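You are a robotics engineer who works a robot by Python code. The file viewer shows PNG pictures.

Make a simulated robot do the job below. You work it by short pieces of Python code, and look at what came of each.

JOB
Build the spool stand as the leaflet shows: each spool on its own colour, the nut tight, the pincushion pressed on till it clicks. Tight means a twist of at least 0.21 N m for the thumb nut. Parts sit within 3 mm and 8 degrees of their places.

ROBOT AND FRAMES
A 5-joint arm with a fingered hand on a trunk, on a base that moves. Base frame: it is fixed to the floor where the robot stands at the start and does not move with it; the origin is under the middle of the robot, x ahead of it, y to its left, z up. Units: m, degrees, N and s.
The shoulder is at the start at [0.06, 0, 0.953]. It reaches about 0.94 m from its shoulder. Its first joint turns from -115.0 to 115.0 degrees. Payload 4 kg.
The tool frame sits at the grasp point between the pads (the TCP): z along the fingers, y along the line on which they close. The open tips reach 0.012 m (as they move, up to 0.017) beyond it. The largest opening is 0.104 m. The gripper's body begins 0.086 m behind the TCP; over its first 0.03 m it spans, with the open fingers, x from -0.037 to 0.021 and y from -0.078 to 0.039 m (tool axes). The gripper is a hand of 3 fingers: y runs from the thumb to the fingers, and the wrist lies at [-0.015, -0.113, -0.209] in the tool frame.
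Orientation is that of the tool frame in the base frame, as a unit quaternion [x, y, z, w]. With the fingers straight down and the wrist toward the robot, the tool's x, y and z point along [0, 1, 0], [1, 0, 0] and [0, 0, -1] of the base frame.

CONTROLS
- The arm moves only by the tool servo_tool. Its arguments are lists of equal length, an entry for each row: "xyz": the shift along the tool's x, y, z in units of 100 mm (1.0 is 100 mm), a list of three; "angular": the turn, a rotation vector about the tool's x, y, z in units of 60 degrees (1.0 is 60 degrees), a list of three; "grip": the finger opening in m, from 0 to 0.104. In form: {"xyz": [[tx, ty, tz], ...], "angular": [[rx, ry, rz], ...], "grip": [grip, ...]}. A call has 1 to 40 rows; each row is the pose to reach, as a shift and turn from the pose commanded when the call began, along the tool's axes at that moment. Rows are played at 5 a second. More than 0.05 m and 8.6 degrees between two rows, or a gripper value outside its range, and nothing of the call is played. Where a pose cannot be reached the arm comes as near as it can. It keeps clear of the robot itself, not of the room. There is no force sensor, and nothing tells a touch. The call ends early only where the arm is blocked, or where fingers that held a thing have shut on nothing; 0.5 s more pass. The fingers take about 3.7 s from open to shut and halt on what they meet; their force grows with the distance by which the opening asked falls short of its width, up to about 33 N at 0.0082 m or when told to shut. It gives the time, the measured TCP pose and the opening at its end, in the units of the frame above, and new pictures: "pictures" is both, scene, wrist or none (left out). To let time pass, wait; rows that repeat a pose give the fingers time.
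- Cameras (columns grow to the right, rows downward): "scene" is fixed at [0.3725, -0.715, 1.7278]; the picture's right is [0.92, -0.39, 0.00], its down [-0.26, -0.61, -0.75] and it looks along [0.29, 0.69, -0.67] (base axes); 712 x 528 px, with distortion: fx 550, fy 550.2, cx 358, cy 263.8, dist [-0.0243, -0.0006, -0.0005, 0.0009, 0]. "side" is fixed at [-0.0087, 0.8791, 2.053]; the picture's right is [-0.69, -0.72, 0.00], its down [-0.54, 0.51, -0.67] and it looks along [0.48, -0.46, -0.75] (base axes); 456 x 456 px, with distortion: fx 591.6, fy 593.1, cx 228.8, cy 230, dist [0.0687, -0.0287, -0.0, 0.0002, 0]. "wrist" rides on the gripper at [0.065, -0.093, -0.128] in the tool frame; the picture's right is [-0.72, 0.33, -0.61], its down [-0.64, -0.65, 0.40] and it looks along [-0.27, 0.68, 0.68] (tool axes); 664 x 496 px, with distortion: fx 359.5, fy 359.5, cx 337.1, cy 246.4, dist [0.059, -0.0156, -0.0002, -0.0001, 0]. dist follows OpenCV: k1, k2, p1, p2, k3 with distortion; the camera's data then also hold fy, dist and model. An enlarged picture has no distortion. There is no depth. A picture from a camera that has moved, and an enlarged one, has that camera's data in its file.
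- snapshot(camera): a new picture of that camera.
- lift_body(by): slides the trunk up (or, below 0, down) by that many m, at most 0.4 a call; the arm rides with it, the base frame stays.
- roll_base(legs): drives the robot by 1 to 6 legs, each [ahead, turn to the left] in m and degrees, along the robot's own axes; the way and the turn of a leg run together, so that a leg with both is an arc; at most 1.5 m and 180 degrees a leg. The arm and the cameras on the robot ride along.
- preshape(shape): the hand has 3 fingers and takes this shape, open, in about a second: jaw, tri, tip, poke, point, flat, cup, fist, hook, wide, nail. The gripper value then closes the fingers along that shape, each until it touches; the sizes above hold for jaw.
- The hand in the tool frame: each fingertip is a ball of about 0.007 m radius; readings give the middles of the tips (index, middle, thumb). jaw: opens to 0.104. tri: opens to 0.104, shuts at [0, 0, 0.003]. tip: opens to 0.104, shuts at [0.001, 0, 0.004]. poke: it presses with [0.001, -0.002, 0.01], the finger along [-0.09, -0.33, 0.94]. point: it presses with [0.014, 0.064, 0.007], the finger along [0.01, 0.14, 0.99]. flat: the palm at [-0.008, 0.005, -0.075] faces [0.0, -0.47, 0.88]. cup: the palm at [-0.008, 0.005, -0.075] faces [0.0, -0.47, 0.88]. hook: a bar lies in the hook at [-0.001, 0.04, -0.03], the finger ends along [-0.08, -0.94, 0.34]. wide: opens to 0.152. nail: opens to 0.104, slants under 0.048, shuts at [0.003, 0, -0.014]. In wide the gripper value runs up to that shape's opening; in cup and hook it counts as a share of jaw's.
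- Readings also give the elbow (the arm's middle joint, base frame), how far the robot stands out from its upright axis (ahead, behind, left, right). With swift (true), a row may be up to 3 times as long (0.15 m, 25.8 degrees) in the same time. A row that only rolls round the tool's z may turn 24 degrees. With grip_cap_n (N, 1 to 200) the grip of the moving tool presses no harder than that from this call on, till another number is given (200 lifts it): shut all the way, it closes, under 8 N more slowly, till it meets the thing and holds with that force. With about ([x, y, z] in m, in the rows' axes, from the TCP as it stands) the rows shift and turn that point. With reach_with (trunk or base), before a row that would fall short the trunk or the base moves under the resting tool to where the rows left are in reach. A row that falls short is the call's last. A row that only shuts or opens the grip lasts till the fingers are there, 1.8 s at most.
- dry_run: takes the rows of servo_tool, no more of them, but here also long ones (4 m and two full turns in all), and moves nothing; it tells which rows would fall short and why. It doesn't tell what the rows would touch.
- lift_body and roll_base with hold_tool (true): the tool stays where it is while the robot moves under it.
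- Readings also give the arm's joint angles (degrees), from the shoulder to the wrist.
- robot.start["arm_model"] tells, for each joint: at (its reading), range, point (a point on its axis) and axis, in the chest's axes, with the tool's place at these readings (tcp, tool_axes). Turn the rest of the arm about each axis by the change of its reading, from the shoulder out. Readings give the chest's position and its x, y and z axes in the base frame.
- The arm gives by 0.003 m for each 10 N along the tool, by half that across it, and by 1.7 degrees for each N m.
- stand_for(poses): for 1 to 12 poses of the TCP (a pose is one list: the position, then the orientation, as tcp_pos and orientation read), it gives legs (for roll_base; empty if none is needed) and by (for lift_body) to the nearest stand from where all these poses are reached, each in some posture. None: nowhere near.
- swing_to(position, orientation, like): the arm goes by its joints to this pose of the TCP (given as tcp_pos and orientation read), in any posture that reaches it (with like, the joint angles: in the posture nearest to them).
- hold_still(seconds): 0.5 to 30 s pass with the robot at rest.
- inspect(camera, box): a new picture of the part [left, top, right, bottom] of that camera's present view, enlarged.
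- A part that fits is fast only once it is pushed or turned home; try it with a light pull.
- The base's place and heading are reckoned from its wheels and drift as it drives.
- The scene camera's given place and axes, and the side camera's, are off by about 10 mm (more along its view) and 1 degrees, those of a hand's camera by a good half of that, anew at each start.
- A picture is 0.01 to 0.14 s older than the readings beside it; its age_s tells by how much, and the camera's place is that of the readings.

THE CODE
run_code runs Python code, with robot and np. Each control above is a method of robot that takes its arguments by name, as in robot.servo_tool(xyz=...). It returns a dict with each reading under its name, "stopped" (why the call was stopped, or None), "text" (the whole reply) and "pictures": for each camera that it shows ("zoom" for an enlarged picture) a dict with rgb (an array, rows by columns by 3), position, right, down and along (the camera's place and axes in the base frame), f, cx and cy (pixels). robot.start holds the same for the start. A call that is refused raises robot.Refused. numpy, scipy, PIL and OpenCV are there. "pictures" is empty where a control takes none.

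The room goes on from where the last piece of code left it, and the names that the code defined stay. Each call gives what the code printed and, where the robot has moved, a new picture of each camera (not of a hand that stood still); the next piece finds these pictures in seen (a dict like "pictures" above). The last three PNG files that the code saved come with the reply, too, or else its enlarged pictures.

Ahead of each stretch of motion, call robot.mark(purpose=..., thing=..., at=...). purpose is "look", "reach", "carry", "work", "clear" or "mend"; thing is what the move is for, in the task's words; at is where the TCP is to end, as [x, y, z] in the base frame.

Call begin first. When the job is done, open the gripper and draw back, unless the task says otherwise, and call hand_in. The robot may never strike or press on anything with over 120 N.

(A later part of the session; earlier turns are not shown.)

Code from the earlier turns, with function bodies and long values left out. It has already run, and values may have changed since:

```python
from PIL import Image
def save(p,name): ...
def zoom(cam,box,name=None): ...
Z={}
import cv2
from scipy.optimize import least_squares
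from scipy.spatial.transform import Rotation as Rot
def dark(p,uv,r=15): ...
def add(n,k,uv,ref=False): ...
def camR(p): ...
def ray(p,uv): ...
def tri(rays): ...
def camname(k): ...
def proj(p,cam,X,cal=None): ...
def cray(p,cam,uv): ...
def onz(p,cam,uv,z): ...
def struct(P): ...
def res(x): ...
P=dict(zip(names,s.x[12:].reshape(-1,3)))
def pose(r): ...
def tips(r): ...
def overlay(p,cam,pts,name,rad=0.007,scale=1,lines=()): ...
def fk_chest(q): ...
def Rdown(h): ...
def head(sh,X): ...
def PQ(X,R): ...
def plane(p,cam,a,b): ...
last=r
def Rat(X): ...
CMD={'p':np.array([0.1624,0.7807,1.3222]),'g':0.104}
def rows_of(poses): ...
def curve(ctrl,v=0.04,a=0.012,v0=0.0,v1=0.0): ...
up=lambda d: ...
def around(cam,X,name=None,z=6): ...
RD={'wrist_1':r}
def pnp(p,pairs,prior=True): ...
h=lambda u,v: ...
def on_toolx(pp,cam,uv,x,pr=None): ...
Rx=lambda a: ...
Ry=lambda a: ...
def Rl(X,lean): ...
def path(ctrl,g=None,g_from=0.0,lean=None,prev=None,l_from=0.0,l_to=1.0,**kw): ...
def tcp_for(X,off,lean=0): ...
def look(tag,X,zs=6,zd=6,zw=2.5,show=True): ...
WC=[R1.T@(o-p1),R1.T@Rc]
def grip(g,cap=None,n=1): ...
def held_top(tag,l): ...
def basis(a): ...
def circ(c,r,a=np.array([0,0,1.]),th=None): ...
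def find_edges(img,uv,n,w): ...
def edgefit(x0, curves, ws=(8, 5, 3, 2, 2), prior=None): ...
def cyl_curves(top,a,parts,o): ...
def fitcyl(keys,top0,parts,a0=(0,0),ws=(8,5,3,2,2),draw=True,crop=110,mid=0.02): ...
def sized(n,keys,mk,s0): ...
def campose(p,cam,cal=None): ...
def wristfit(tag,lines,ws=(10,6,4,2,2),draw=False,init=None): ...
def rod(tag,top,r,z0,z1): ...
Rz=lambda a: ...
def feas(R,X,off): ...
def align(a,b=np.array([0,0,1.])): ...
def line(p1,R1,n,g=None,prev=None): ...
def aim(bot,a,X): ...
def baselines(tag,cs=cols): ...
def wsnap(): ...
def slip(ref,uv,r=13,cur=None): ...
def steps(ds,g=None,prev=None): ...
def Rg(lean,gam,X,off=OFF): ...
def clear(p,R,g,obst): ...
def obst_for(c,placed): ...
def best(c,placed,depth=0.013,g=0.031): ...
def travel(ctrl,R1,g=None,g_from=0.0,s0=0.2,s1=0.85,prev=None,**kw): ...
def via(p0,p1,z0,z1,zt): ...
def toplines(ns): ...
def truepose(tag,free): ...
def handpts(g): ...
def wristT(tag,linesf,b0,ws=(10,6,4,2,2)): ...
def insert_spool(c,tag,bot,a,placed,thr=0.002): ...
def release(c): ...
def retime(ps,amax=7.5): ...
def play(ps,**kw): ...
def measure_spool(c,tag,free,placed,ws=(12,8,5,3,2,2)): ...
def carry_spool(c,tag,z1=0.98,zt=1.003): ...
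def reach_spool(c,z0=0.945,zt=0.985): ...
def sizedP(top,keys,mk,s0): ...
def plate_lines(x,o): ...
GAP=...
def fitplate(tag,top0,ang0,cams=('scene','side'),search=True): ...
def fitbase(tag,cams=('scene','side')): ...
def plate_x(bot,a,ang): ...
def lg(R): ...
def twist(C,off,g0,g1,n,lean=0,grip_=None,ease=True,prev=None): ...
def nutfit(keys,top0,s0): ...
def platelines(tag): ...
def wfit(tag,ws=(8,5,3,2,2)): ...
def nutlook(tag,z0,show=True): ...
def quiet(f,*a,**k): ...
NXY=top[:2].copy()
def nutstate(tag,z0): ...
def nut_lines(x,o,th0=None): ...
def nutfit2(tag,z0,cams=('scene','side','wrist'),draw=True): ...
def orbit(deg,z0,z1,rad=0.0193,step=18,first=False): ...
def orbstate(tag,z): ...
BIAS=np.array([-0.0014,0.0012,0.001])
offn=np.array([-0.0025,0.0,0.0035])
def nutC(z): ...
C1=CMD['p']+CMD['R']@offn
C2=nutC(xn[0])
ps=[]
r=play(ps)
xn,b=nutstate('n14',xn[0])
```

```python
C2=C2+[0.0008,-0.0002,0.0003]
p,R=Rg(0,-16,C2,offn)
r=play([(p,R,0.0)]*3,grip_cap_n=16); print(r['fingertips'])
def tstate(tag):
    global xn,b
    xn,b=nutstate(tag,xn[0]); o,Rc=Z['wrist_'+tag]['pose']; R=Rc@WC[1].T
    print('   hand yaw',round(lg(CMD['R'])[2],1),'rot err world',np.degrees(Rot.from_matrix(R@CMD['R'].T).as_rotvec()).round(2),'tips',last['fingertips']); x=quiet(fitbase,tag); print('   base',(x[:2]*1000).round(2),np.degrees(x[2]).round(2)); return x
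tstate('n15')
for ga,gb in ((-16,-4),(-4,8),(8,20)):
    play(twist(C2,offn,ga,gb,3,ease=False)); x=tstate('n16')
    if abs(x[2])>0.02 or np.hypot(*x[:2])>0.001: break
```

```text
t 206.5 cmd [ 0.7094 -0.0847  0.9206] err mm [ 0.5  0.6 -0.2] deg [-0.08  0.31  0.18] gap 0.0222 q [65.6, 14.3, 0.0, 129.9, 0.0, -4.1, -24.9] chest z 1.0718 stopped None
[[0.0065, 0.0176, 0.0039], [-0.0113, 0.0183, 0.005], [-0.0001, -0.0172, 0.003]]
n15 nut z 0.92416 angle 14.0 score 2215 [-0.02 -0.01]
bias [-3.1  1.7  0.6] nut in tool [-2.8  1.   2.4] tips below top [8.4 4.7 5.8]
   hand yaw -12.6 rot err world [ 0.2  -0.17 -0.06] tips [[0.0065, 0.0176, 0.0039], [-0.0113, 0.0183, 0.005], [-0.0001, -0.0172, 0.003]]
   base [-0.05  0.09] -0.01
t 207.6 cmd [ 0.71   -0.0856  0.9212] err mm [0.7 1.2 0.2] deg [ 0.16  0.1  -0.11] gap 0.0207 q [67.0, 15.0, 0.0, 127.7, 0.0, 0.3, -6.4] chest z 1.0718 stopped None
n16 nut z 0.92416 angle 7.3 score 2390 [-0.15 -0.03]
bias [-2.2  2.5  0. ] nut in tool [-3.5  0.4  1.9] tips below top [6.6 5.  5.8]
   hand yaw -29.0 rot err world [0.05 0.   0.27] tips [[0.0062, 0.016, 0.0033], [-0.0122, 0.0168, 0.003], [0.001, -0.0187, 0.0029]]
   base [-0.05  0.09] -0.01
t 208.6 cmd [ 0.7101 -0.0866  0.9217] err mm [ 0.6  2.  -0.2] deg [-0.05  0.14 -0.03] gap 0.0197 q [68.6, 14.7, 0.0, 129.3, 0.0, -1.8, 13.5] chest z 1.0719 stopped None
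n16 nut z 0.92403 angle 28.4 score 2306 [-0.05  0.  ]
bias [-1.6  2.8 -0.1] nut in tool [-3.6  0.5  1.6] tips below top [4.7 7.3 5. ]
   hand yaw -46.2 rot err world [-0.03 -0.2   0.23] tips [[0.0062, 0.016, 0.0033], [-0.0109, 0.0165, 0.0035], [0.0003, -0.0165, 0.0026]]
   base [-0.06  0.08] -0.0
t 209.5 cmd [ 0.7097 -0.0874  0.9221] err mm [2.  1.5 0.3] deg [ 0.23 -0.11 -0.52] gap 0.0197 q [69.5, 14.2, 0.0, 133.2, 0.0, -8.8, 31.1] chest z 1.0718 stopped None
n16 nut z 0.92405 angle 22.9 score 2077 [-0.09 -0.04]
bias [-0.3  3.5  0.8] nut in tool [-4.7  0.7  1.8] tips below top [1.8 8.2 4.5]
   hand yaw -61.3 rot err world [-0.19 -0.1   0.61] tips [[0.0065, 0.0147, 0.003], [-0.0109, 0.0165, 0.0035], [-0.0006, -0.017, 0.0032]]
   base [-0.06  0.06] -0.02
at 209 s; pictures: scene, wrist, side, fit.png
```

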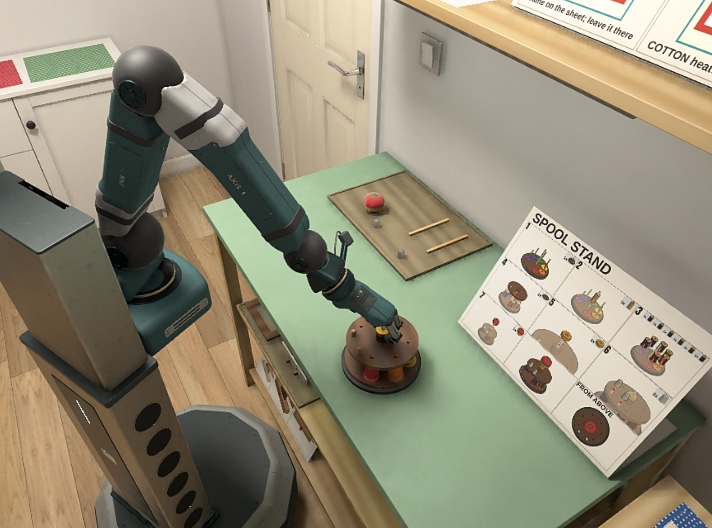

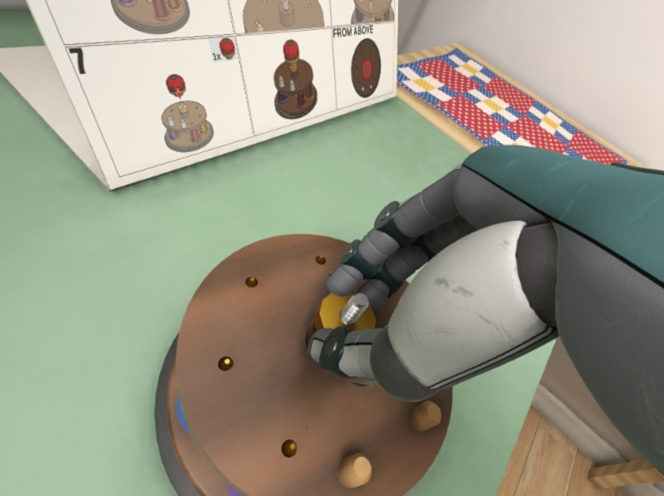

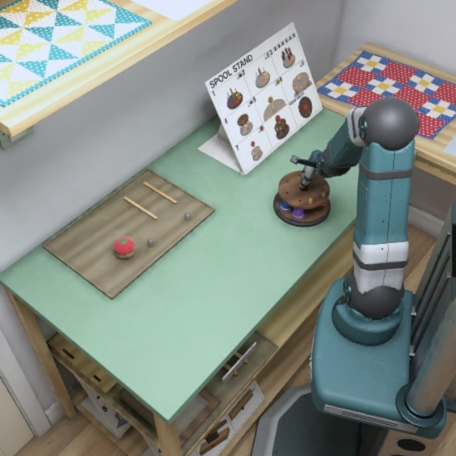

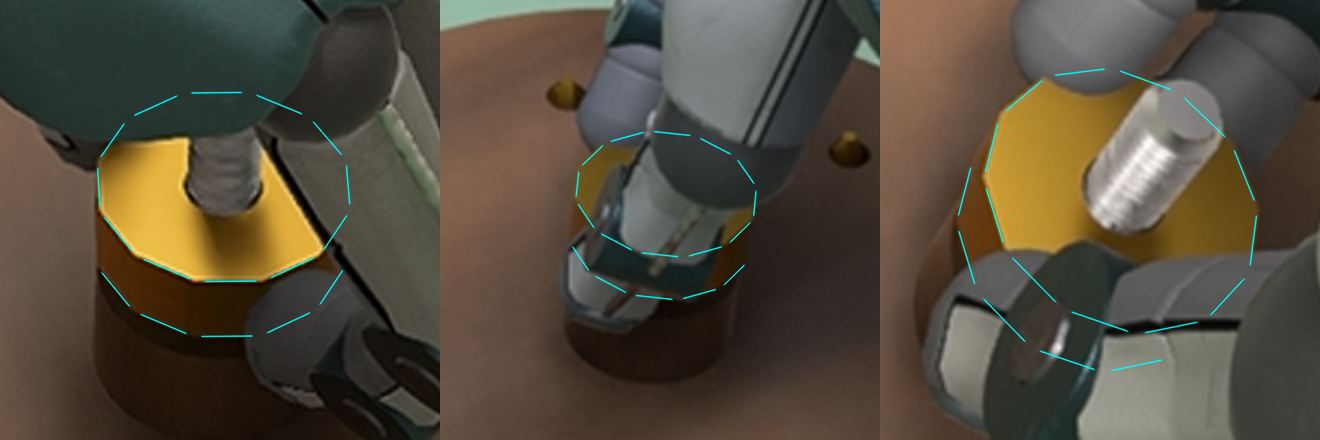

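```python
def rewind(ga,gb=-16):
    ps=[(CMD['p'],CMD['R'],0.030)]; ps=twist(C2,offn,ga,gb,8,grip_=0.030,prev=ps); play(ps)
C2=C2+[0,-0.0003,0.0]
rewind(20); tstate('n17')
grip(0.0,26,n=2); tstate('n18')
for ga,gb in ((-16,-4),(-4,8),(8,18)):
    play(twist(C2,offn,ga,gb,3,ease=False)); x=tstate('n19')
    if abs(x[2])>0.02 or np.hypot(*x[:2])>0.001: break
```

```text
t 212.5 cmd [ 0.7094 -0.085   0.9206] err mm [ 1.4 -2.4  1. ] deg [-0.05  0.06 -0.02] gap 0.0301 q [65.7, 14.4, 0.0, 129.5, 0.0, -3.8, -25.3] chest z 1.0718 stopped None
n17 nut z 0.92418 angle 23.9 score 2453 [-0.01 -0.03]
bias [-2.   0.1  1.5] nut in tool [-1.  -0.5  2.8] tips below top [7.3 2.7 4.2]
   hand yaw -12.7 rot err world [-0.01 -0.04  0.19] tips [[0.0058, 0.0211, 0.0038], [-0.011, 0.0228, 0.0038], [0.0001, -0.0217, 0.0021]]
   base [-0.06  0.07] -0.01
t 214.0 cmd [ 0.7094 -0.085   0.9206] err mm [ 0.7 -1.5  1.5] deg [ 0.04  0.13 -0.03] gap 0.0201 q [65.7, 14.4, 0.0, 129.6, 0.0, -3.8, -25.2] chest z 1.0718 stopped None
[[0.0062, 0.0157, 0.0026], [-0.0116, 0.0161, 0.0043], [0.0009, -0.0171, 0.003]]
n18 nut z 0.92417 angle 23.2 score 2059 [-0.19 -0.09]
bias [-2.6  0.6  1.4] nut in tool [-1.4  0.2  2.8] tips below top [6.4 3.2 5.3]
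   hand yaw -12.7 rot err world [ 0.08 -0.01  0.15] tips [[0.0062, 0.0157, 0.0026], [-0.0116, 0.0161, 0.0043], [0.0009, -0.0171, 0.003]]
   base [-0.06  0.08] -0.01
t 215.1 cmd [ 0.71   -0.0859  0.9212] err mm [1.7 1.6 0.7] deg [ 0.06  0.05 -0.23] gap 0.018 q [67.0, 14.9, 0.0, 127.8, 0.0, 0.2, -6.5] chest z 1.0718 stopped None
n19 nut z 0.92407 angle 18.4 score 2253 [-0.09 -0.02]
bias [-1.9  2.6  0.7] nut in tool [-3.4  0.1  2.6] tips below top [5.3 5.3 4.1]
   hand yaw -29.0 rot err world [-0.18 -0.04  0.58] tips [[0.0071, 0.0141, 0.0027], [-0.012, 0.0168, 0.0041], [-0.0034, -0.0172, 0.0022]]
   base [-0.06  0.07] -0.01
t 216.2 cmd [ 0.7101 -0.0869  0.9217] err mm [2.4 0.3 0.1] deg [ 0.04 -0.08 -0.16] gap 0.0181 q [68.6, 14.7, 0.0, 129.3, 0.0, -1.7, 13.2] chest z 1.0718 stopped None
n19 nut z 0.92405 angle 7.7 score 2148 [-0.13 -0.04]
bias [-2.1  3.1  0.3] nut in tool [-3.3  0.8  2.1] tips below top [3.8 7.1 4.6]
   hand yaw -46.2 rot err world [-0.11 -0.09  0.49] tips [[0.0067, 0.0146, 0.0028], [-0.0121, 0.0159, 0.0035], [-0.0022, -0.0168, 0.0023]]
   base [-0.07  0.06] -0.02
t 217.2 cmd [ 0.7098 -0.0876  0.922 ] err mm [2.9 0.8 0.3] deg [ 0.16 -0.19 -0.49] gap 0.0185 q [69.4, 14.2, 0.0, 132.4, 0.0, -7.1, 28.0] chest z 1.0718 stopped None
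n19 nut z 0.92388 angle 27.1 score 2227 [-0.09  0.02]
bias [-1.2  3.7  0.5] nut in tool [-4.   1.1  2.1] tips below top [2.  8.2 3.5]
   hand yaw -59.0 rot err world [-0.39  0.34  1.14] tips [[0.0067, 0.0146, 0.0028], [-0.0123, 0.0177, 0.0034], [-0.0009, -0.0168, 0.0019]]
   base [-0.06  0.05] -0.02
at 217 s; pictures: scene, wrist, side, fit.png
```

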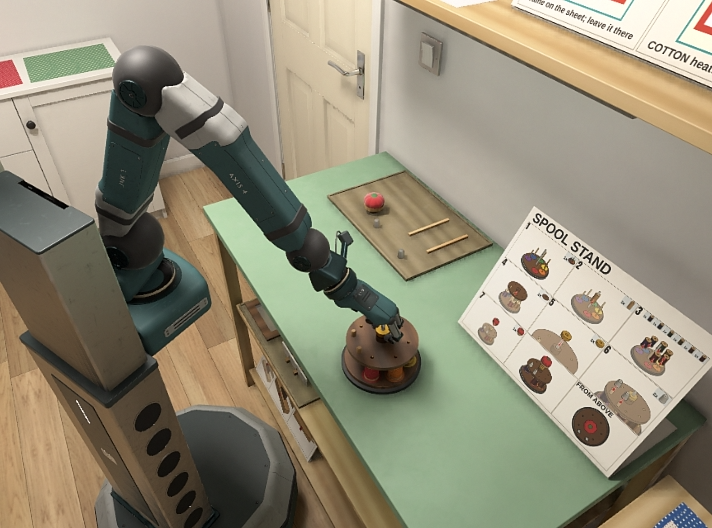

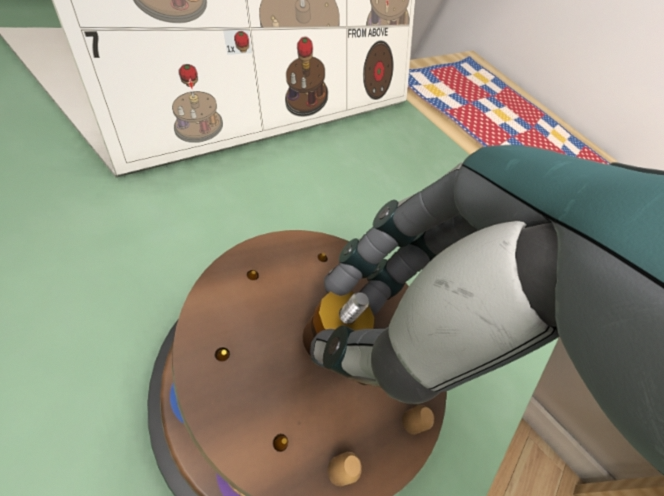

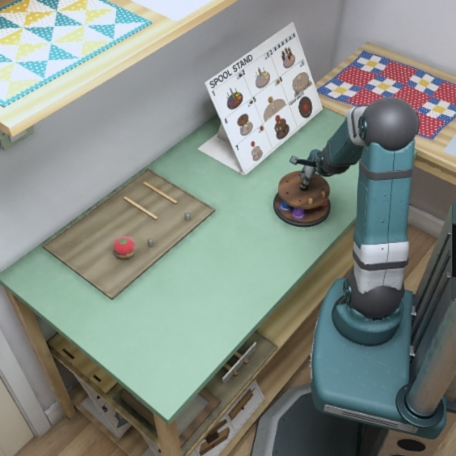

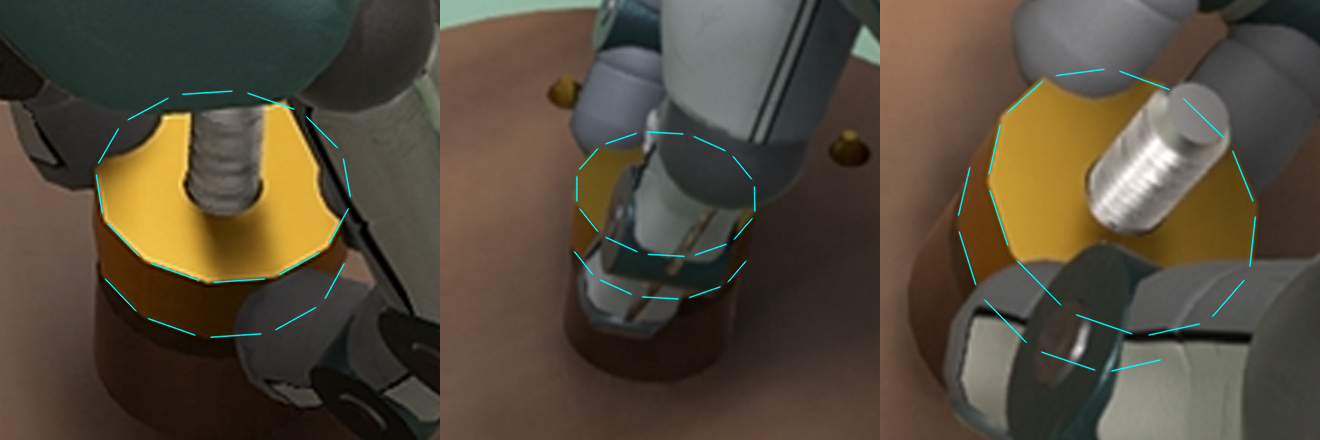

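```python
C2=C2+[0,0.0005,-0.0005]
def stroke(cap,ga=18):
    rewind(ga); quiet(tstate,'n17'); a0=np.degrees(xn[1])%30; print('start angle',round(a0,1),xn[0])
    grip(0.0,cap,n=2)
    for ga,gb in ((-16,-4),(-4,8),(8,18)):
        play(twist(C2,offn,ga,gb,3,ease=False)); x=tstate('n19')
        if abs(x[2])>0.02 or np.hypot(*x[:2])>0.001: break
stroke(200)
```

```text
t 220.3 cmd [ 0.7094 -0.0845  0.9201] err mm [0.7 0.8 2.2] deg [-0.08  0.05 -0.29] gap 0.0316 q [65.4, 14.5, 0.0, 129.6, 0.0, -3.9, -25.6] chest z 1.0718 stopped None
start angle 28.8 0.9241634292523379
t 221.8 cmd [ 0.7094 -0.0845  0.9201] err mm [4.3 3.  0.5] deg [-0.01  0.13 -0.39] gap 0.0151 q [65.2, 14.7, 0.0, 129.6, 0.0, -4.0, -25.4] chest z 1.0721 stopped None
[[0.002, 0.0062, 0.0004], [-0.0114, 0.0124, 0.002], [0.0065, 0.0026, -0.0063]]
t 223.5 cmd [ 0.71   -0.0854  0.9207] err mm [7.9 0.7 2.9] deg [-0.62  0.05 -0.67] gap 0.0072 q [66.6, 15.1, 0.0, 127.4, 0.0, -0.3, -6.5] chest z 1.0736 stopped stopped in row 3: the held thing left the tool; the commanded pose is now the measured one
clock: 223.5
tcp_pos: [0.7179, -0.0847, 0.9236]
orientation: [0.858, 0.513, -0.027, 0.022]
finger_gap: 0.0072
shape: jaw
fingertips: [[0.0052, 0.0082, 0.0049], [-0.0108, 0.0104, 0.0039], [0.0043, -0.0032, -0.0024]]
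joint angles: [66.6, 15.1, 0.0, 127.4, 0.0, -0.3, -6.5]
elbow: [0.4084, 0.1039, 1.3917]
joints allow a turn about the tool's z of: [0.0, 0.0]
trunk travel left (down, up): [-0.586, 0.404]
robot x, y, heading: [0.2584, 0.1419, 33.1]
stands out: [0.307, 0.286, 0.326, 0.493]
chest position: [0.2562, 0.1406, 1.0736]
chest axes: [[0.8384, 0.545, -0.0004], [-0.545, 0.8384, 0.0004], [0.0005, -0.0001, 1.0]]
stopped in row 3: the held thing left the tool; the commanded pose is now the measured one
Traceback (most recent call last):
  File "code81", line 9, in <module>
    stroke(200)
    ~~~~~~^^^^^
  File "code81", line 7, in stroke
    play(twist(C2,offn,ga,gb,3,ease=False)); x=tstate('n19')
    ~~~~^^^^^^^^^^^^^^^^^^^^^^^^^^^^^^^^^^^
  File "code36", line 11, in play
    def play(ps,**kw): return _play(retime(ps),**kw)
                              ~~~~~^^^^^^^^^^^^^^^^^
  File "code12", line 22, in play
    if r['stopped']: print(r['text']); raise RuntimeError('stopped')
                                       ^^^^^^^^^^^^^^^^^^^^^^^^^^^^^
RuntimeError: stopped
at 223 s; pictures: scene, wrist, side, fit.png
```

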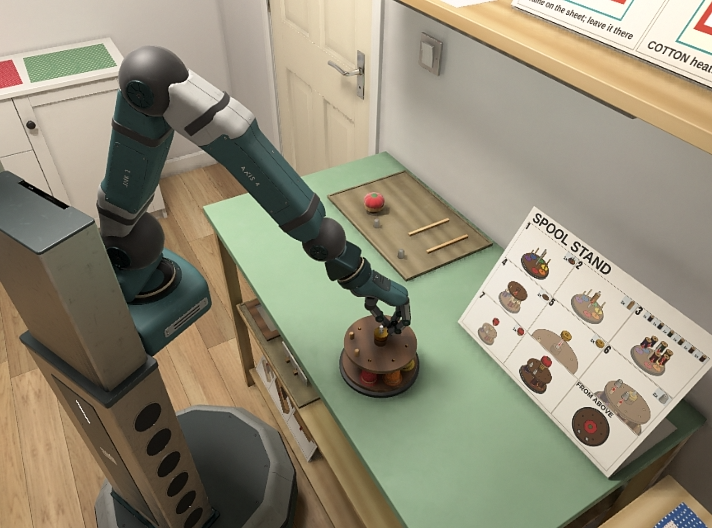

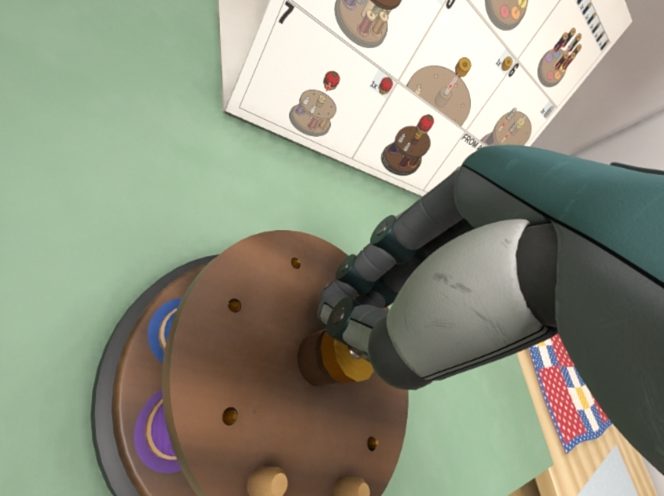

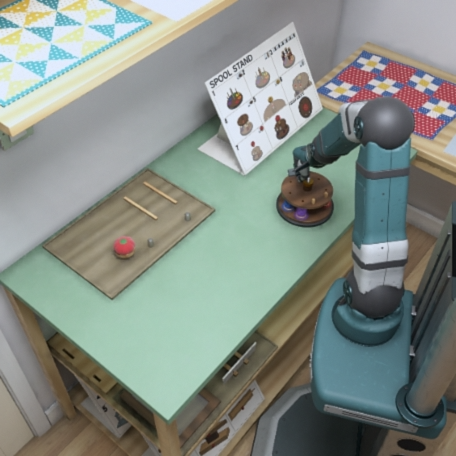

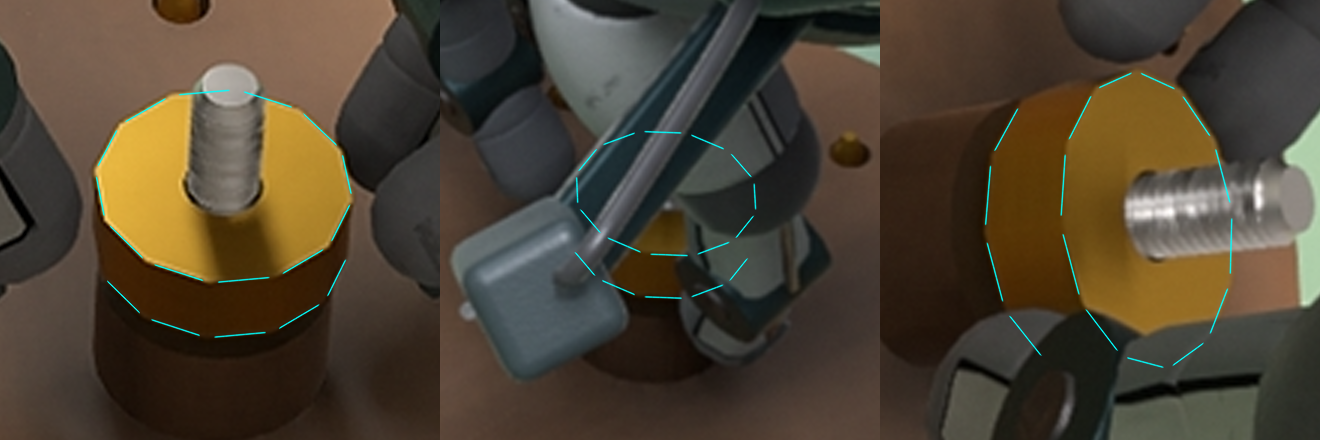

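```python
p,R=pose(last); CMD['p']=p-np.array([0.0017,-0.0004,0.001]); CMD['R']=feas(R,CMD['p'],np.zeros(3))[1]; CMD['g']=0.0
print(np.degrees(Rot.from_matrix(CMD['R'].T@R).as_rotvec()),lg(CMD['R']))
look('m1',P['post']-up(0.035),zs=5,zd=5,zw=1.3)
pts=[tri([cray(Z['scene_m1'],'scene',a),cray(Z['side_m1'],'side',b)]) for a,b in []]
```

```text
[-0.0232  0.0034 -0.3366] (np.float64(0.5755180343763976), np.float64(-3.949079064680618), np.float64(-28.566983346382163))
at 223 s; pictures: a.png, b.png, c.png
```

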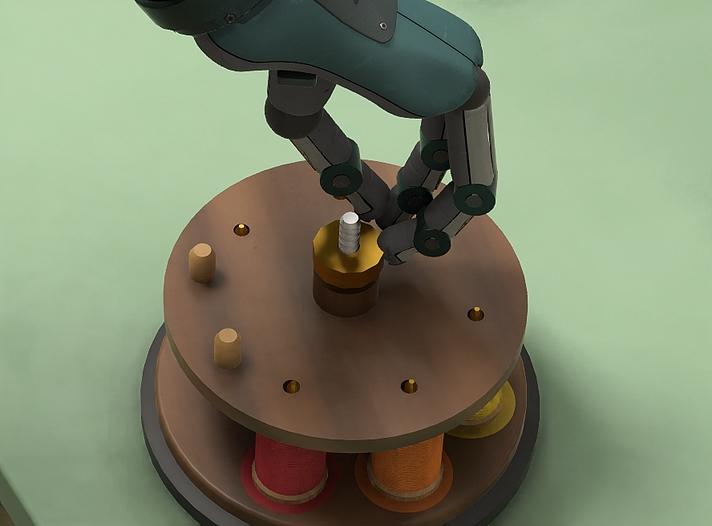

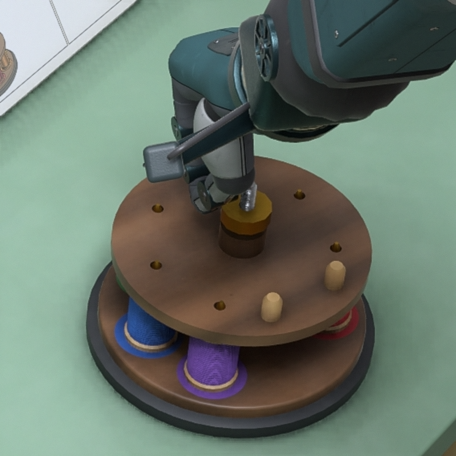

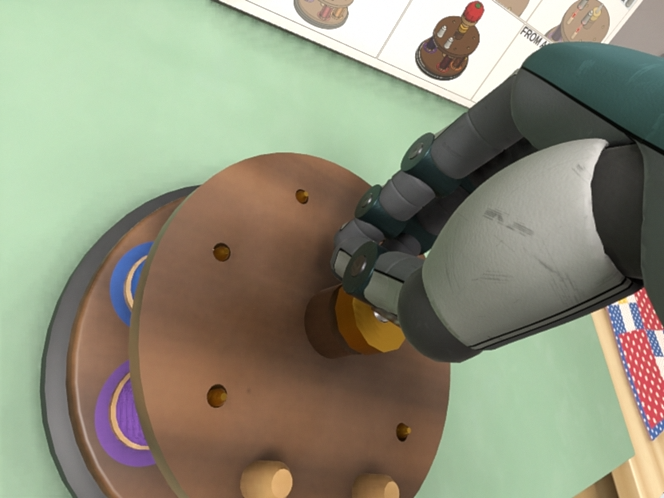

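```python
x,e=tri([cray(Z['scene_m1'],'scene',(350,218)),cray(Z['side_m1'],'side',(251,189))]); print(x,e)
bot,a,ang=fitplate('m1',np.r_[x[:2],0.9104],172)
POLD={k:v.copy() for k,v in P.items()}; GAP0=GAP
def movebase(dxy,dth):
    global GAP,NXY
    c=P['post'].copy(); R=Rz(dth)
    for k in list(P):
        if k.startswith('ft_') or k.startswith('tip_') or k=='post': P[k]=c+R@(P[k]-c)+np.r_[dxy,0]
    GAP+=dth; NXY=NXY+dxy
movebase((bot[:2]-[0.7063,-0.086]),ang-171.6)
for i in range(2):
    x=fitbase('m1'); movebase(x[:2],np.degrees(x[2]))
print('post',P['post'],'moved',P['post']-POLD['post'],'turned',GAP-GAP0)
XP=plate_x(bot,a,ang); save_=Image.open('fit.png'); save_.save('a.png')
xn,b=nutstate('m2',0.9241); print(b)
```

```text
[ 0.699  -0.0916  0.9383] [np.float64(0.001222854732357235), np.float64(0.001222854732356979)]
edgefit n 170 inl 141 med 0.22
edgefit n 336 inl 283 med 0.25
bot [ 0.6996 -0.0919  0.8881] bot-post [ -7.   -5.6 -51.8] tilt deg [0.02 0.02] gap dir 170.0 to turn 1.9
edgefit n 158 inl 143 med 0.01
base shift mm [-0.14  0.26] deg 0.22
edgefit n 158 inl 143 med 0.01
base shift mm [-0.  0.] deg -0.0
post [ 0.6997 -0.092   0.9399] moved [-0.0069 -0.0057  0.    ] turned -1.3369590075260476
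m2 nut z 0.92395 angle 26.4 score 2476 [ 0.06 -0.15]
bias [-1.9  1.   0.8] nut in tool [-14.5  -8.8   4.9] tips below top [ 5.7  3.5 -1.5]
[-0.0019  0.001   0.0008]
at 223 s; pictures: a.png, fit.png
```

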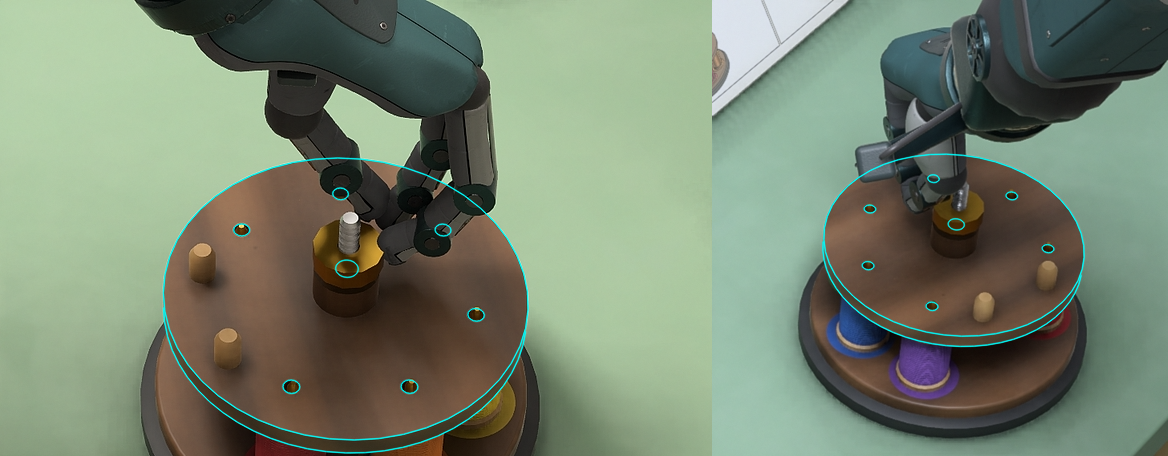

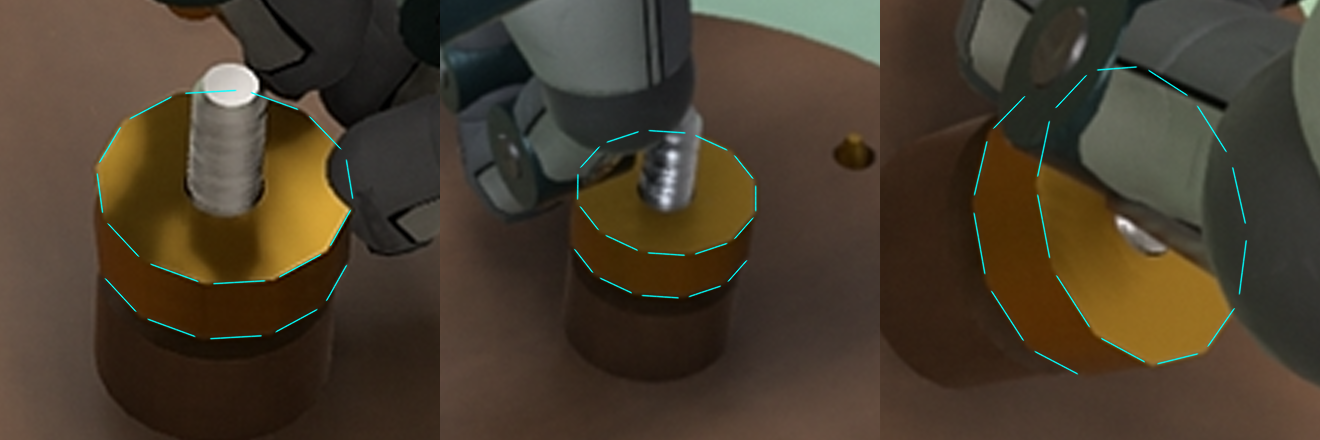

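```python
BIAS=np.array([-0.0019,0.001,0.0008])
offn=np.array([-0.0012,0.0,0.0035])
C2=np.r_[NXY,xn[0]-0.006]-BIAS
p1,R1=Rg(0,-13,C2,offn)
robot.mark(purpose='mend',thing='thumb nut',at=p1.tolist())
d=CMD['R']@[0.002,0.002,0]; d[2]=0
ps=steps([d+up(0.004),d+up(0.011)],g=0.0); ps=steps([d+up(0.016),d+up(0.018),d*0.5+up(0.019)],g=0.031,prev=ps)
ps=travel([ps[-1][0]*0.5+0.5*(p1+up(0.022)),p1+up(0.024),p1+up(0.012),p1],R1,prev=ps,s0=0,s1=0.7,v=0.006,a=0.002)
for p,R,g in ps[4:]: print(p,round(1000*clear(p+BIAS,R,0.026,[(P['post'],.004,.94),(P['post'],.014,.924)]),1))
r=play(ps,grip_cap_n=10); tstate('n20')
```

```text
[ 0.7203 -0.0831  0.9526] 11.9
[ 0.7195 -0.0835  0.9522] 11.1
[ 0.7173 -0.0845  0.9509] 9.6
[ 0.7136 -0.0861  0.949 ] 8.0
[ 0.7089 -0.0882  0.9468] 8.0
[ 0.7043 -0.0903  0.9445] 9.8
[ 0.7021 -0.0913  0.9396] 7.2
[ 0.7021 -0.0913  0.934 ] 2.7
[ 0.7021 -0.0913  0.9284] 0.3
[ 0.7021 -0.0913  0.924 ] 0.2
[ 0.7021 -0.0913  0.9213] 0.2
[ 0.7021 -0.0913  0.9203] 0.2
t 226.9 cmd [ 0.7021 -0.0913  0.9203] err mm [-0.3 -0.3 -0.5] deg [0.16 0.15 0.08] gap 0.0298 q [67.2, 14.2, 0.0, 129.9, 0.0, -3.0, -20.8] chest z 1.0736 stopped None
n20 nut z 0.92406 angle 25.6 score 2827 [ 0.09 -0.11]
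bias [-4.2  1.3 -0.6] nut in tool [-1.5  2.3  0.4] tips below top [9.5 5.4 7.7]
   hand yaw -17.6 rot err world [ 0.   -0.06 -0.2 ] tips [[0.0068, 0.0223, 0.0037], [-0.0112, 0.0234, 0.0036], [0.0, -0.0232, 0.0033]]
   base [ 0.08 -0.04] 0.03
at 227 s; pictures: scene, wrist, side, fit.png
```

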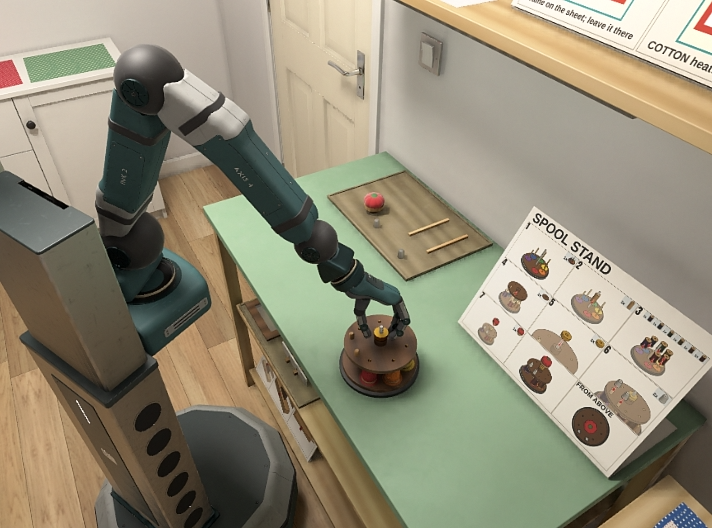

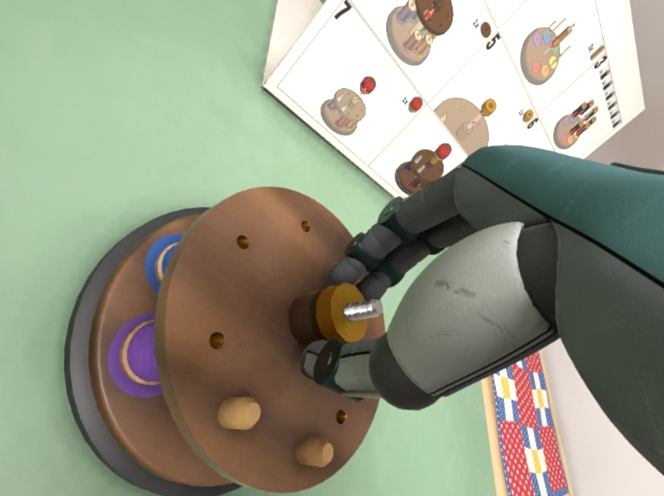

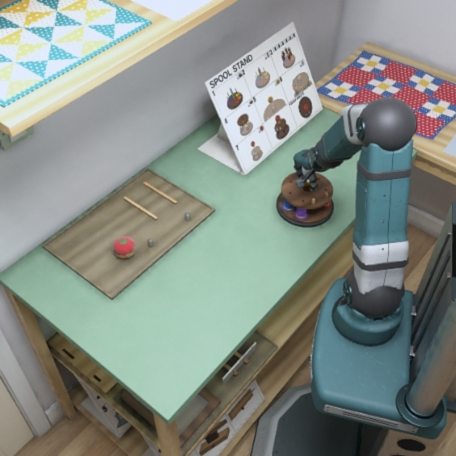

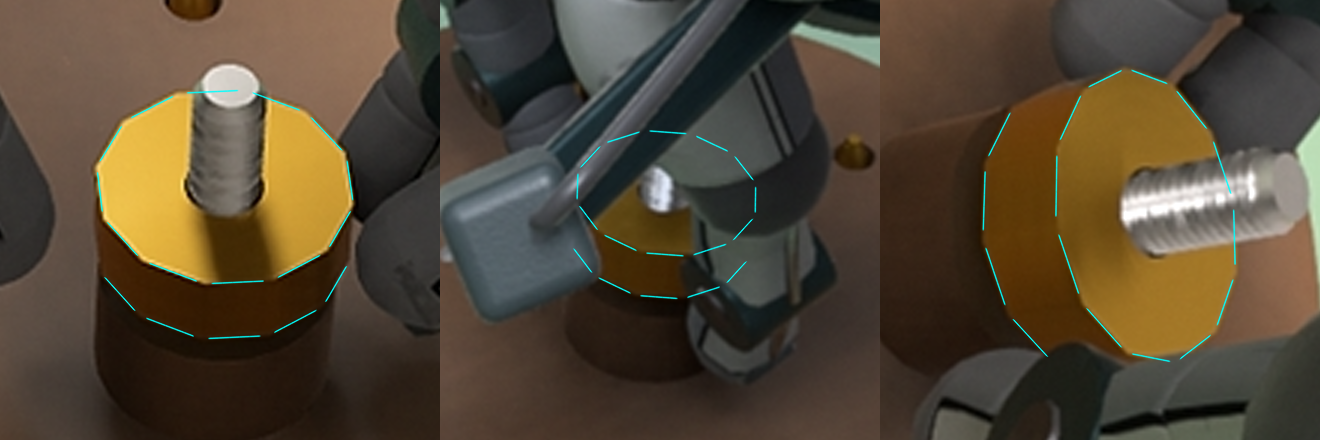

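```python
C2=C2+CMD['R']@[-0.0003,0.0018,0]+up(0.0008)
p,R=Rg(0,-13,C2,offn)
r=play([(p,R,0.0)]*4,grip_cap_n=26); tstate('n21')
def held_ok():
    t=np.array(last['fingertips']); return t[2,1]<-0.013 and t[0,1]>0.011 and t[1,1]>0.011 and abs(t[2,0])<0.0055
def dotwist(segs):
    for ga,gb in segs:
        if not held_ok(): print('hold doubtful'); return ga
        play(twist(C2,offn,ga,gb,3,ease=False)); x=tstate('n22')
        if abs(x[2])>0.02 or np.hypot(*x[:2])>0.001: break
    return gb
gnow=dotwist(((-13,-3),(-3,7),(7,17)))
```

```text
t 228.2 cmd [ 0.7037 -0.0921  0.9212] err mm [-0.7  0.1 -1.1] deg [0.12 0.26 0.34] gap 0.0186 q [67.2, 14.3, 0.0, 129.6, 0.0, -2.9, -20.7] chest z 1.0736 stopped None
n21 nut z 0.92398 angle 27.7 score 2253 [ 0.02 -0.14]
bias [-4.5  0.9 -0.7] nut in tool [-0.5  0.7  1.1] tips below top [9.  3.7 7.1]
   hand yaw -17.6 rot err world [-0.04 -0.21 -0.42] tips [[0.0081, 0.016, 0.0038], [-0.0107, 0.0149, 0.0027], [-0.0001, -0.017, 0.0036]]
   base [ 0.09 -0.05] 0.0
t 229.3 cmd [ 0.7038 -0.0928  0.9214] err mm [-0.9 -0.9  0.3] deg [ 0.39 -0.06 -0.36] gap 0.0159 q [68.4, 14.6, 0.0, 128.2, 0.0, 0.3, -5.2] chest z 1.0736 stopped None
n22 nut z 0.92390 angle 25.4 score 2267 [ 0.05 -0.15]
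bias [-4.   2.1 -0.4] nut in tool [-1.3  0.5  1.7] tips below top [7.5 5.5 5.6]
   hand yaw -31.5 rot err world [-0.13  0.26  0.32] tips [[0.0077, 0.0149, 0.0042], [-0.0104, 0.0162, 0.0032], [-0.0028, -0.0167, 0.003]]
   base [ 0.07 -0.04] 0.01
t 230.4 cmd [ 0.7037 -0.0935  0.9216] err mm [2.6 1.7 1.5] deg [ 0.27  0.03 -0.32] gap 0.0164 q [69.5, 14.4, 0.0, 129.4, 0.0, -1.4, 11.5] chest z 1.0736 stopped None
n22 nut z 0.92405 angle 25.5 score 1898 [ 0.02 -0.27]
bias [-1.9  3.8  0.1] nut in tool [-3.6  0.3  1.8] tips below top [5.4 6.  3.9]
   hand yaw -45.9 rot err world [-0.16  0.03  0.4 ] tips [[0.0083, 0.0132, 0.0041], [-0.0105, 0.0176, 0.0025], [0.0048, -0.0163, 0.0022]]
   base [ 0.08 -0.03] 0.02
t 231.4 cmd [ 0.7032 -0.0939  0.9217] err mm [2.6 1.7 0.4] deg [-0.16 -0.12 -0.79] gap 0.0159 q [70.4, 13.9, 0.0, 132.7, 0.0, -7.1, 26.6] chest z 1.0732 stopped None
n22 nut z 0.92275 angle 19.6 score 1946 [0.05 0.03]
bias [-4.4  1.7 -1. ] nut in tool [-0.3  0.3  2.6] tips below top [2.6 9.  3.4]
   hand yaw -59.0 rot err world [ 1.38 -4.33 -2.01] tips [[0.0083, 0.0132, 0.0041], [-0.0106, 0.0183, 0.0037], [0.0026, -0.0159, 0.0022]]
   base [-0.25 -0.71] -0.43
at 231 s; pictures: scene, wrist, side, fit.png
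```

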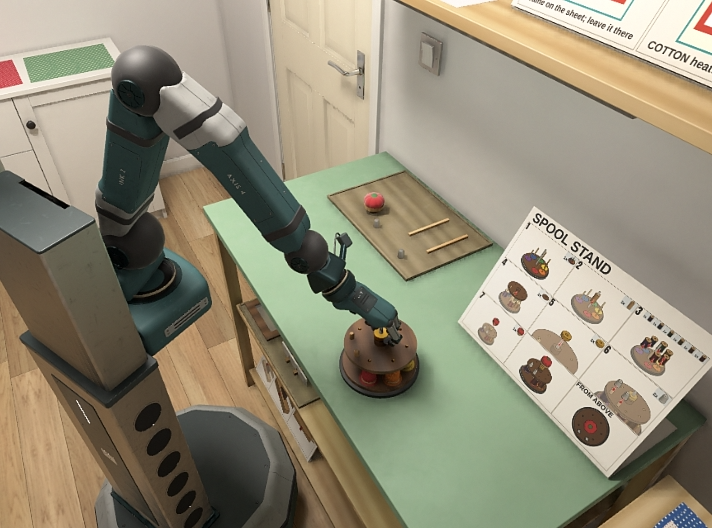

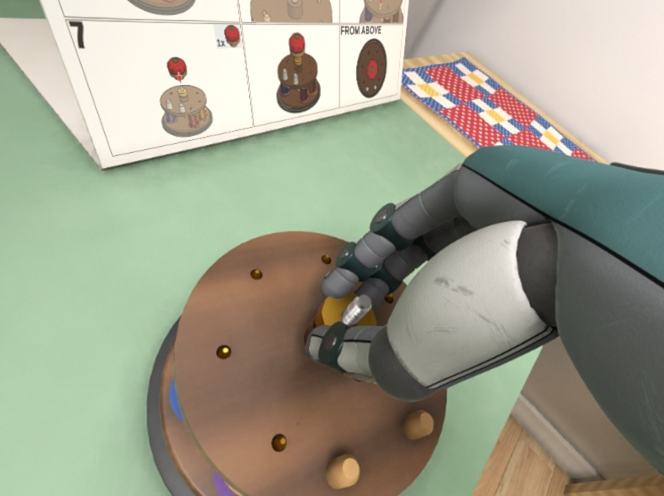

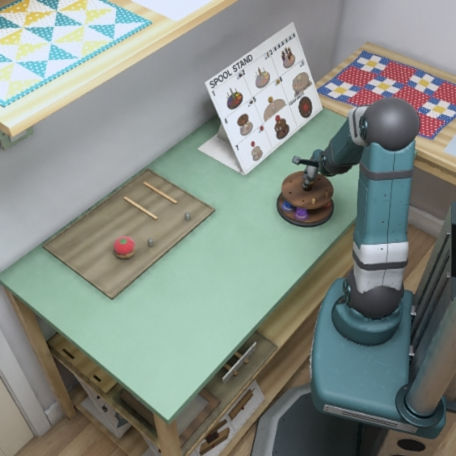

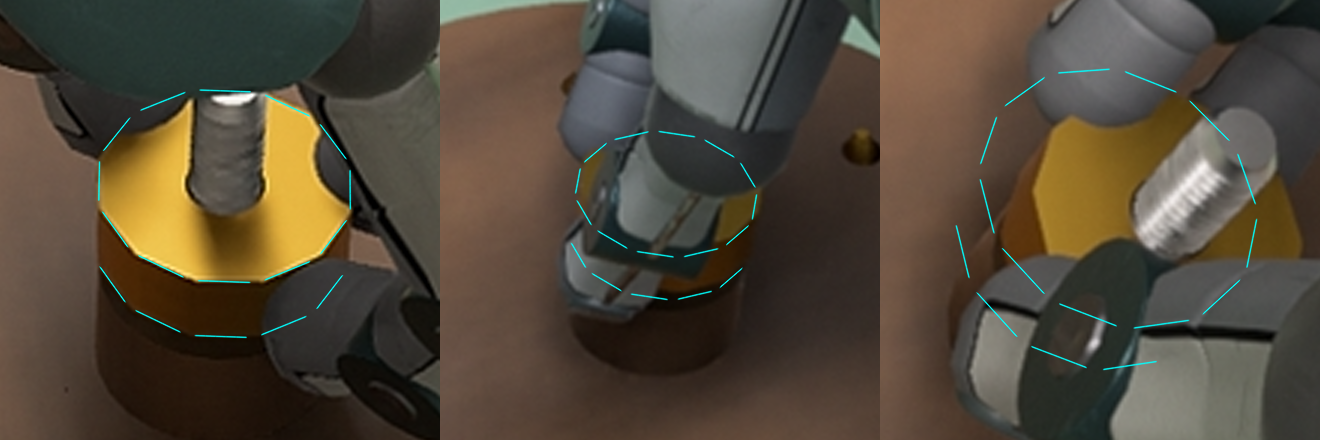

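```python
ps=[(CMD['p'],CMD['R'],0.030)]; r=play(ps)
def remeasure(tag):
    global XP
    look(tag,P['post']-up(0.035),zs=5,zd=5,zw=1.3,show=False)
    bot,a,ang=fitplate(tag,np.r_[P['post'][:2],0.9103],GAP); XP=plate_x(bot,a,ang)
    for i in range(2):
        x=quiet(fitbase,tag); movebase(x[:2],np.degrees(x[2]))
    print('post',P['post'],'moved',((P['post']-POLD['post'])*1000).round(1),'turned',round(GAP-GAP0,2))
print('loaded:'); quiet(lambda:0); fitplate('n22',np.r_[P['post'][:2],0.9103],GAP)
remeasure('m3'); tstate('n23')
```

```text
t 232.4 cmd [ 0.7032 -0.0939  0.9217] err mm [-0.6  0.3  1.8] deg [-0.01 -0.07 -0.25] gap 0.0322 q [70.7, 13.7, 0.0, 132.7, 0.0, -6.7, 26.7] chest z 1.0736 stopped None
loaded:
edgefit n 189 inl 154 med 0.24
edgefit n 360 inl 295 med 0.25
bot [ 0.6993 -0.0927  0.8881] bot-post [ -0.5  -0.7 -51.8] tilt deg [-0.04 -0.03] gap dir 169.5 to turn 1.1
edgefit n 186 inl 143 med 0.22
edgefit n 355 inl 288 med 0.25
bot [ 0.6992 -0.0927  0.8883] bot-post [ -0.5  -0.7 -51.6] tilt deg [-0.03 -0.  ] gap dir 169.5 to turn 1.1
post [ 0.6994 -0.0928  0.9399] moved [-7.2 -6.5  0. ] turned -1.88
n23 nut z 0.92415 angle 22.3 score 2394 [ 0.02 -0.13]
bias [-3.8  1.6  1.7] nut in tool [-1.5  0.4  3.4] tips below top [2.8 7.1 3.7]
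   hand yaw -59.0 rot err world [-0.34 -0.07  0.19] tips [[0.007, 0.0242, 0.0044], [-0.0102, 0.0219, 0.0037], [0.0001, -0.0235, 0.003]]
   base [ 0.08 -0.06] 0.0
at 232 s; pictures: scene, wrist, side, fit.png
```

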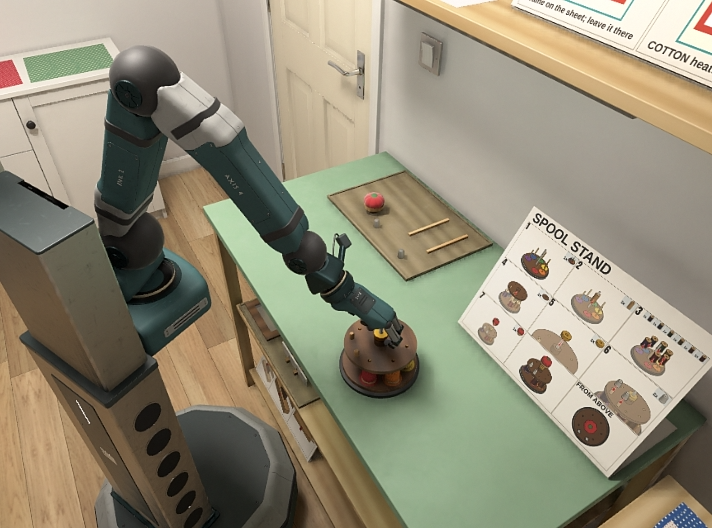

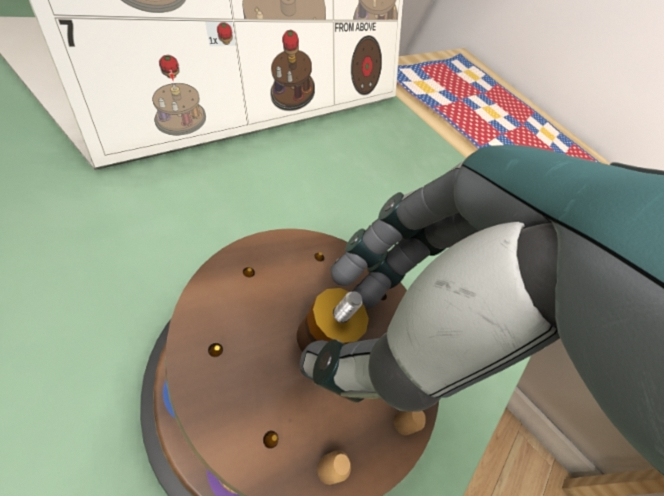

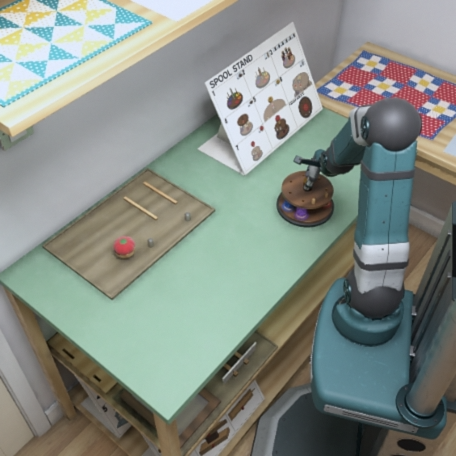

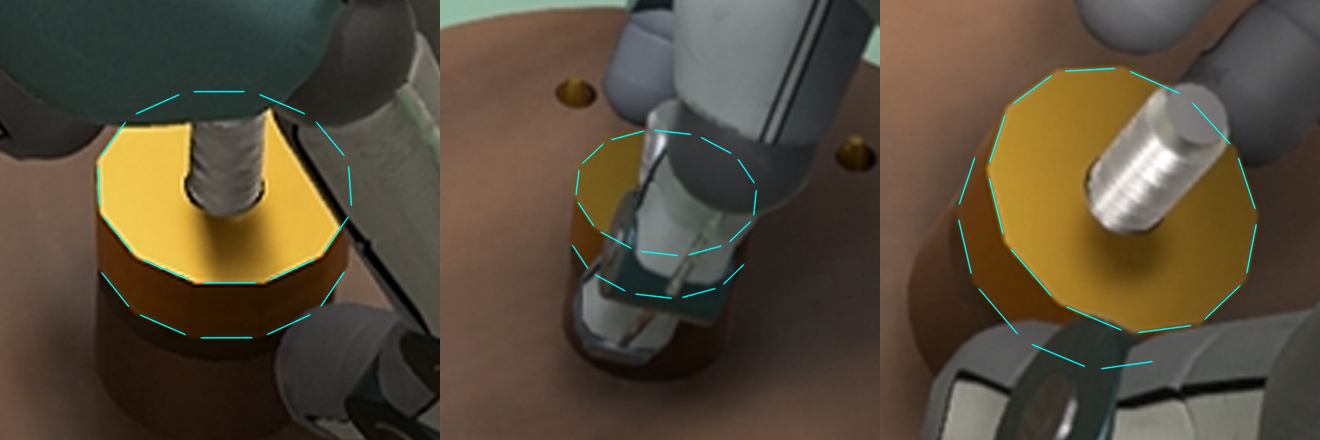

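```python
LA,LB,LC=np.array([1.0565,-0.0376,1.0853]),np.array([0.912,-0.0546,0.8264]),np.array([0.9597,-0.4728,0.831]); LN=np.cross(LA-LB,LC-LB); LN/=np.linalg.norm(LN)
def relmotion(tag_free,tag_load):
    A=Z['wrist_f'+tag_free]; B=Z['wrist_f'+tag_load]
    ga,gb=[cv2.GaussianBlur(cv2.cvtColor(np.ascontiguousarray(q['rgb']),cv2.COLOR_RGB2GRAY),(0,0),0.8) for q in(A,B)]
    f=cv2.goodFeaturesToTrack(ga,600,0.004,5); g,st,er=cv2.calcOpticalFlowPyrLK(ga,gb,f,None,winSize=(15,15),maxLevel=2)
    X=[];U=[];kind=[]
    holes=[L[:-1].mean(0) for L in plate_lines(XP,np.zeros(3))[3:]]
    for u,v,s in zip(f[:,0],g[:,0],st[:,0]):
        if not s: continue
        o,d=cray(A,'wrist',u); x=o+d*((LB-o)@LN)/(d@LN)
        hand=(u[0]>295 and u[1]>330 and u[1]<420) or (u[0]>325 and u[1]>262-(u[0]-325)*0.85 and u[1]>140 and u[1]<420)
        if hand: continue
        if x[2]>0.83 and -0.47<x[1]<-0.04 and (x-o)@d>0: X.append(x);U.append(v);kind.append(0); continue
        x=o+d*(0.897-o[2])/d[2]
        if min(np.linalg.norm(x-hh) for hh in holes)<0.006: X.append(x);U.append(v);kind.append(1); continue
        x=o+d*(ZQ-o[2])/d[2]
        if x[1]<-0.6 and u[1]<200 and d[2]<0: X.append(x);U.append(v);kind.append(2)
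    X=np.array(X);U=np.array(U);kind=np.array(kind); o,Rc=A['pose']; Rt=Rc@WC[1].T; pt=o-Rt@WC[0]; Q=dict(A)
    def f(x):
        R=Rot.from_rotvec(x[3:]).as_matrix()@Rt; Q['pose']=(pt+x[:3]+R@WC[0],R@WC[1]); return ((proj(Q,'wrist',X)-U)*np.where(kind==1,2,1)[:,None]).ravel()
    s=least_squares(f,np.zeros(6),x_scale=1e-3); s=least_squares(f,s.x,x_scale=1e-3,loss='soft_l1',f_scale=0.3)
    print('n',np.bincount(kind),'res',np.median(abs(s.fun)).round(2),'shift tool mm',(Rt.T@s.x[:3]*1000).round(2),'world',(s.x[:3]*1000).round(2),'rot tool',np.degrees(Rt.T@s.x[3:]).round(3),'world',np.degrees(s.x[3:]).round(3))
    cm=RD[tag_free][0]; l,gm,_=lg(cm['R']); u=Rot.from_matrix(Rg(l,gm+.5,cm['p'],np.zeros(3))[1]@Rg(l,gm-.5,cm['p'],np.zeros(3))[1].T).as_rotvec(); u/=np.linalg.norm(u)
    print('u',u,'moment along u',-np.degrees(s.x[3:]@u)/1.7); return s.x
pq=zoom('scene',[594,440,712,528],'a.png'); pq2=zoom('side',[300,30,400,130],'b.png')
for ZQ in (0.7,0.76,0.82): relmotion('n23','n22')
```

```text
n [188  18 167] res 0.36 shift tool mm [ 3.46 -0.03  2.49] world [ 3.44  2.11 -1.38] rot tool [-0.02   0.026 -0.595] world [-0.153 -0.119  0.564]
u [ 0.334  -0.5546 -0.7621] moment along u 0.24410378517521988
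n [188  18 166] res 0.36 shift tool mm [ 3.57 -0.1   2.29] world [ 3.44  2.2  -1.16] rot tool [-0.023 -0.038 -0.58 ] world [-0.184 -0.063  0.548]
u [ 0.334  -0.5546 -0.7621] moment along u 0.2611585390134014
n [188  18 129] res 0.38 shift tool mm [ 3.79 -0.27  1.85] world [ 3.43  2.39 -0.67] rot tool [-0.01  -0.153 -0.543] world [-0.224  0.046  0.515]
u [ 0.334  -0.5546 -0.7621] moment along u 0.2900891998398051
at 232 s; pictures: a.png, b.png
```

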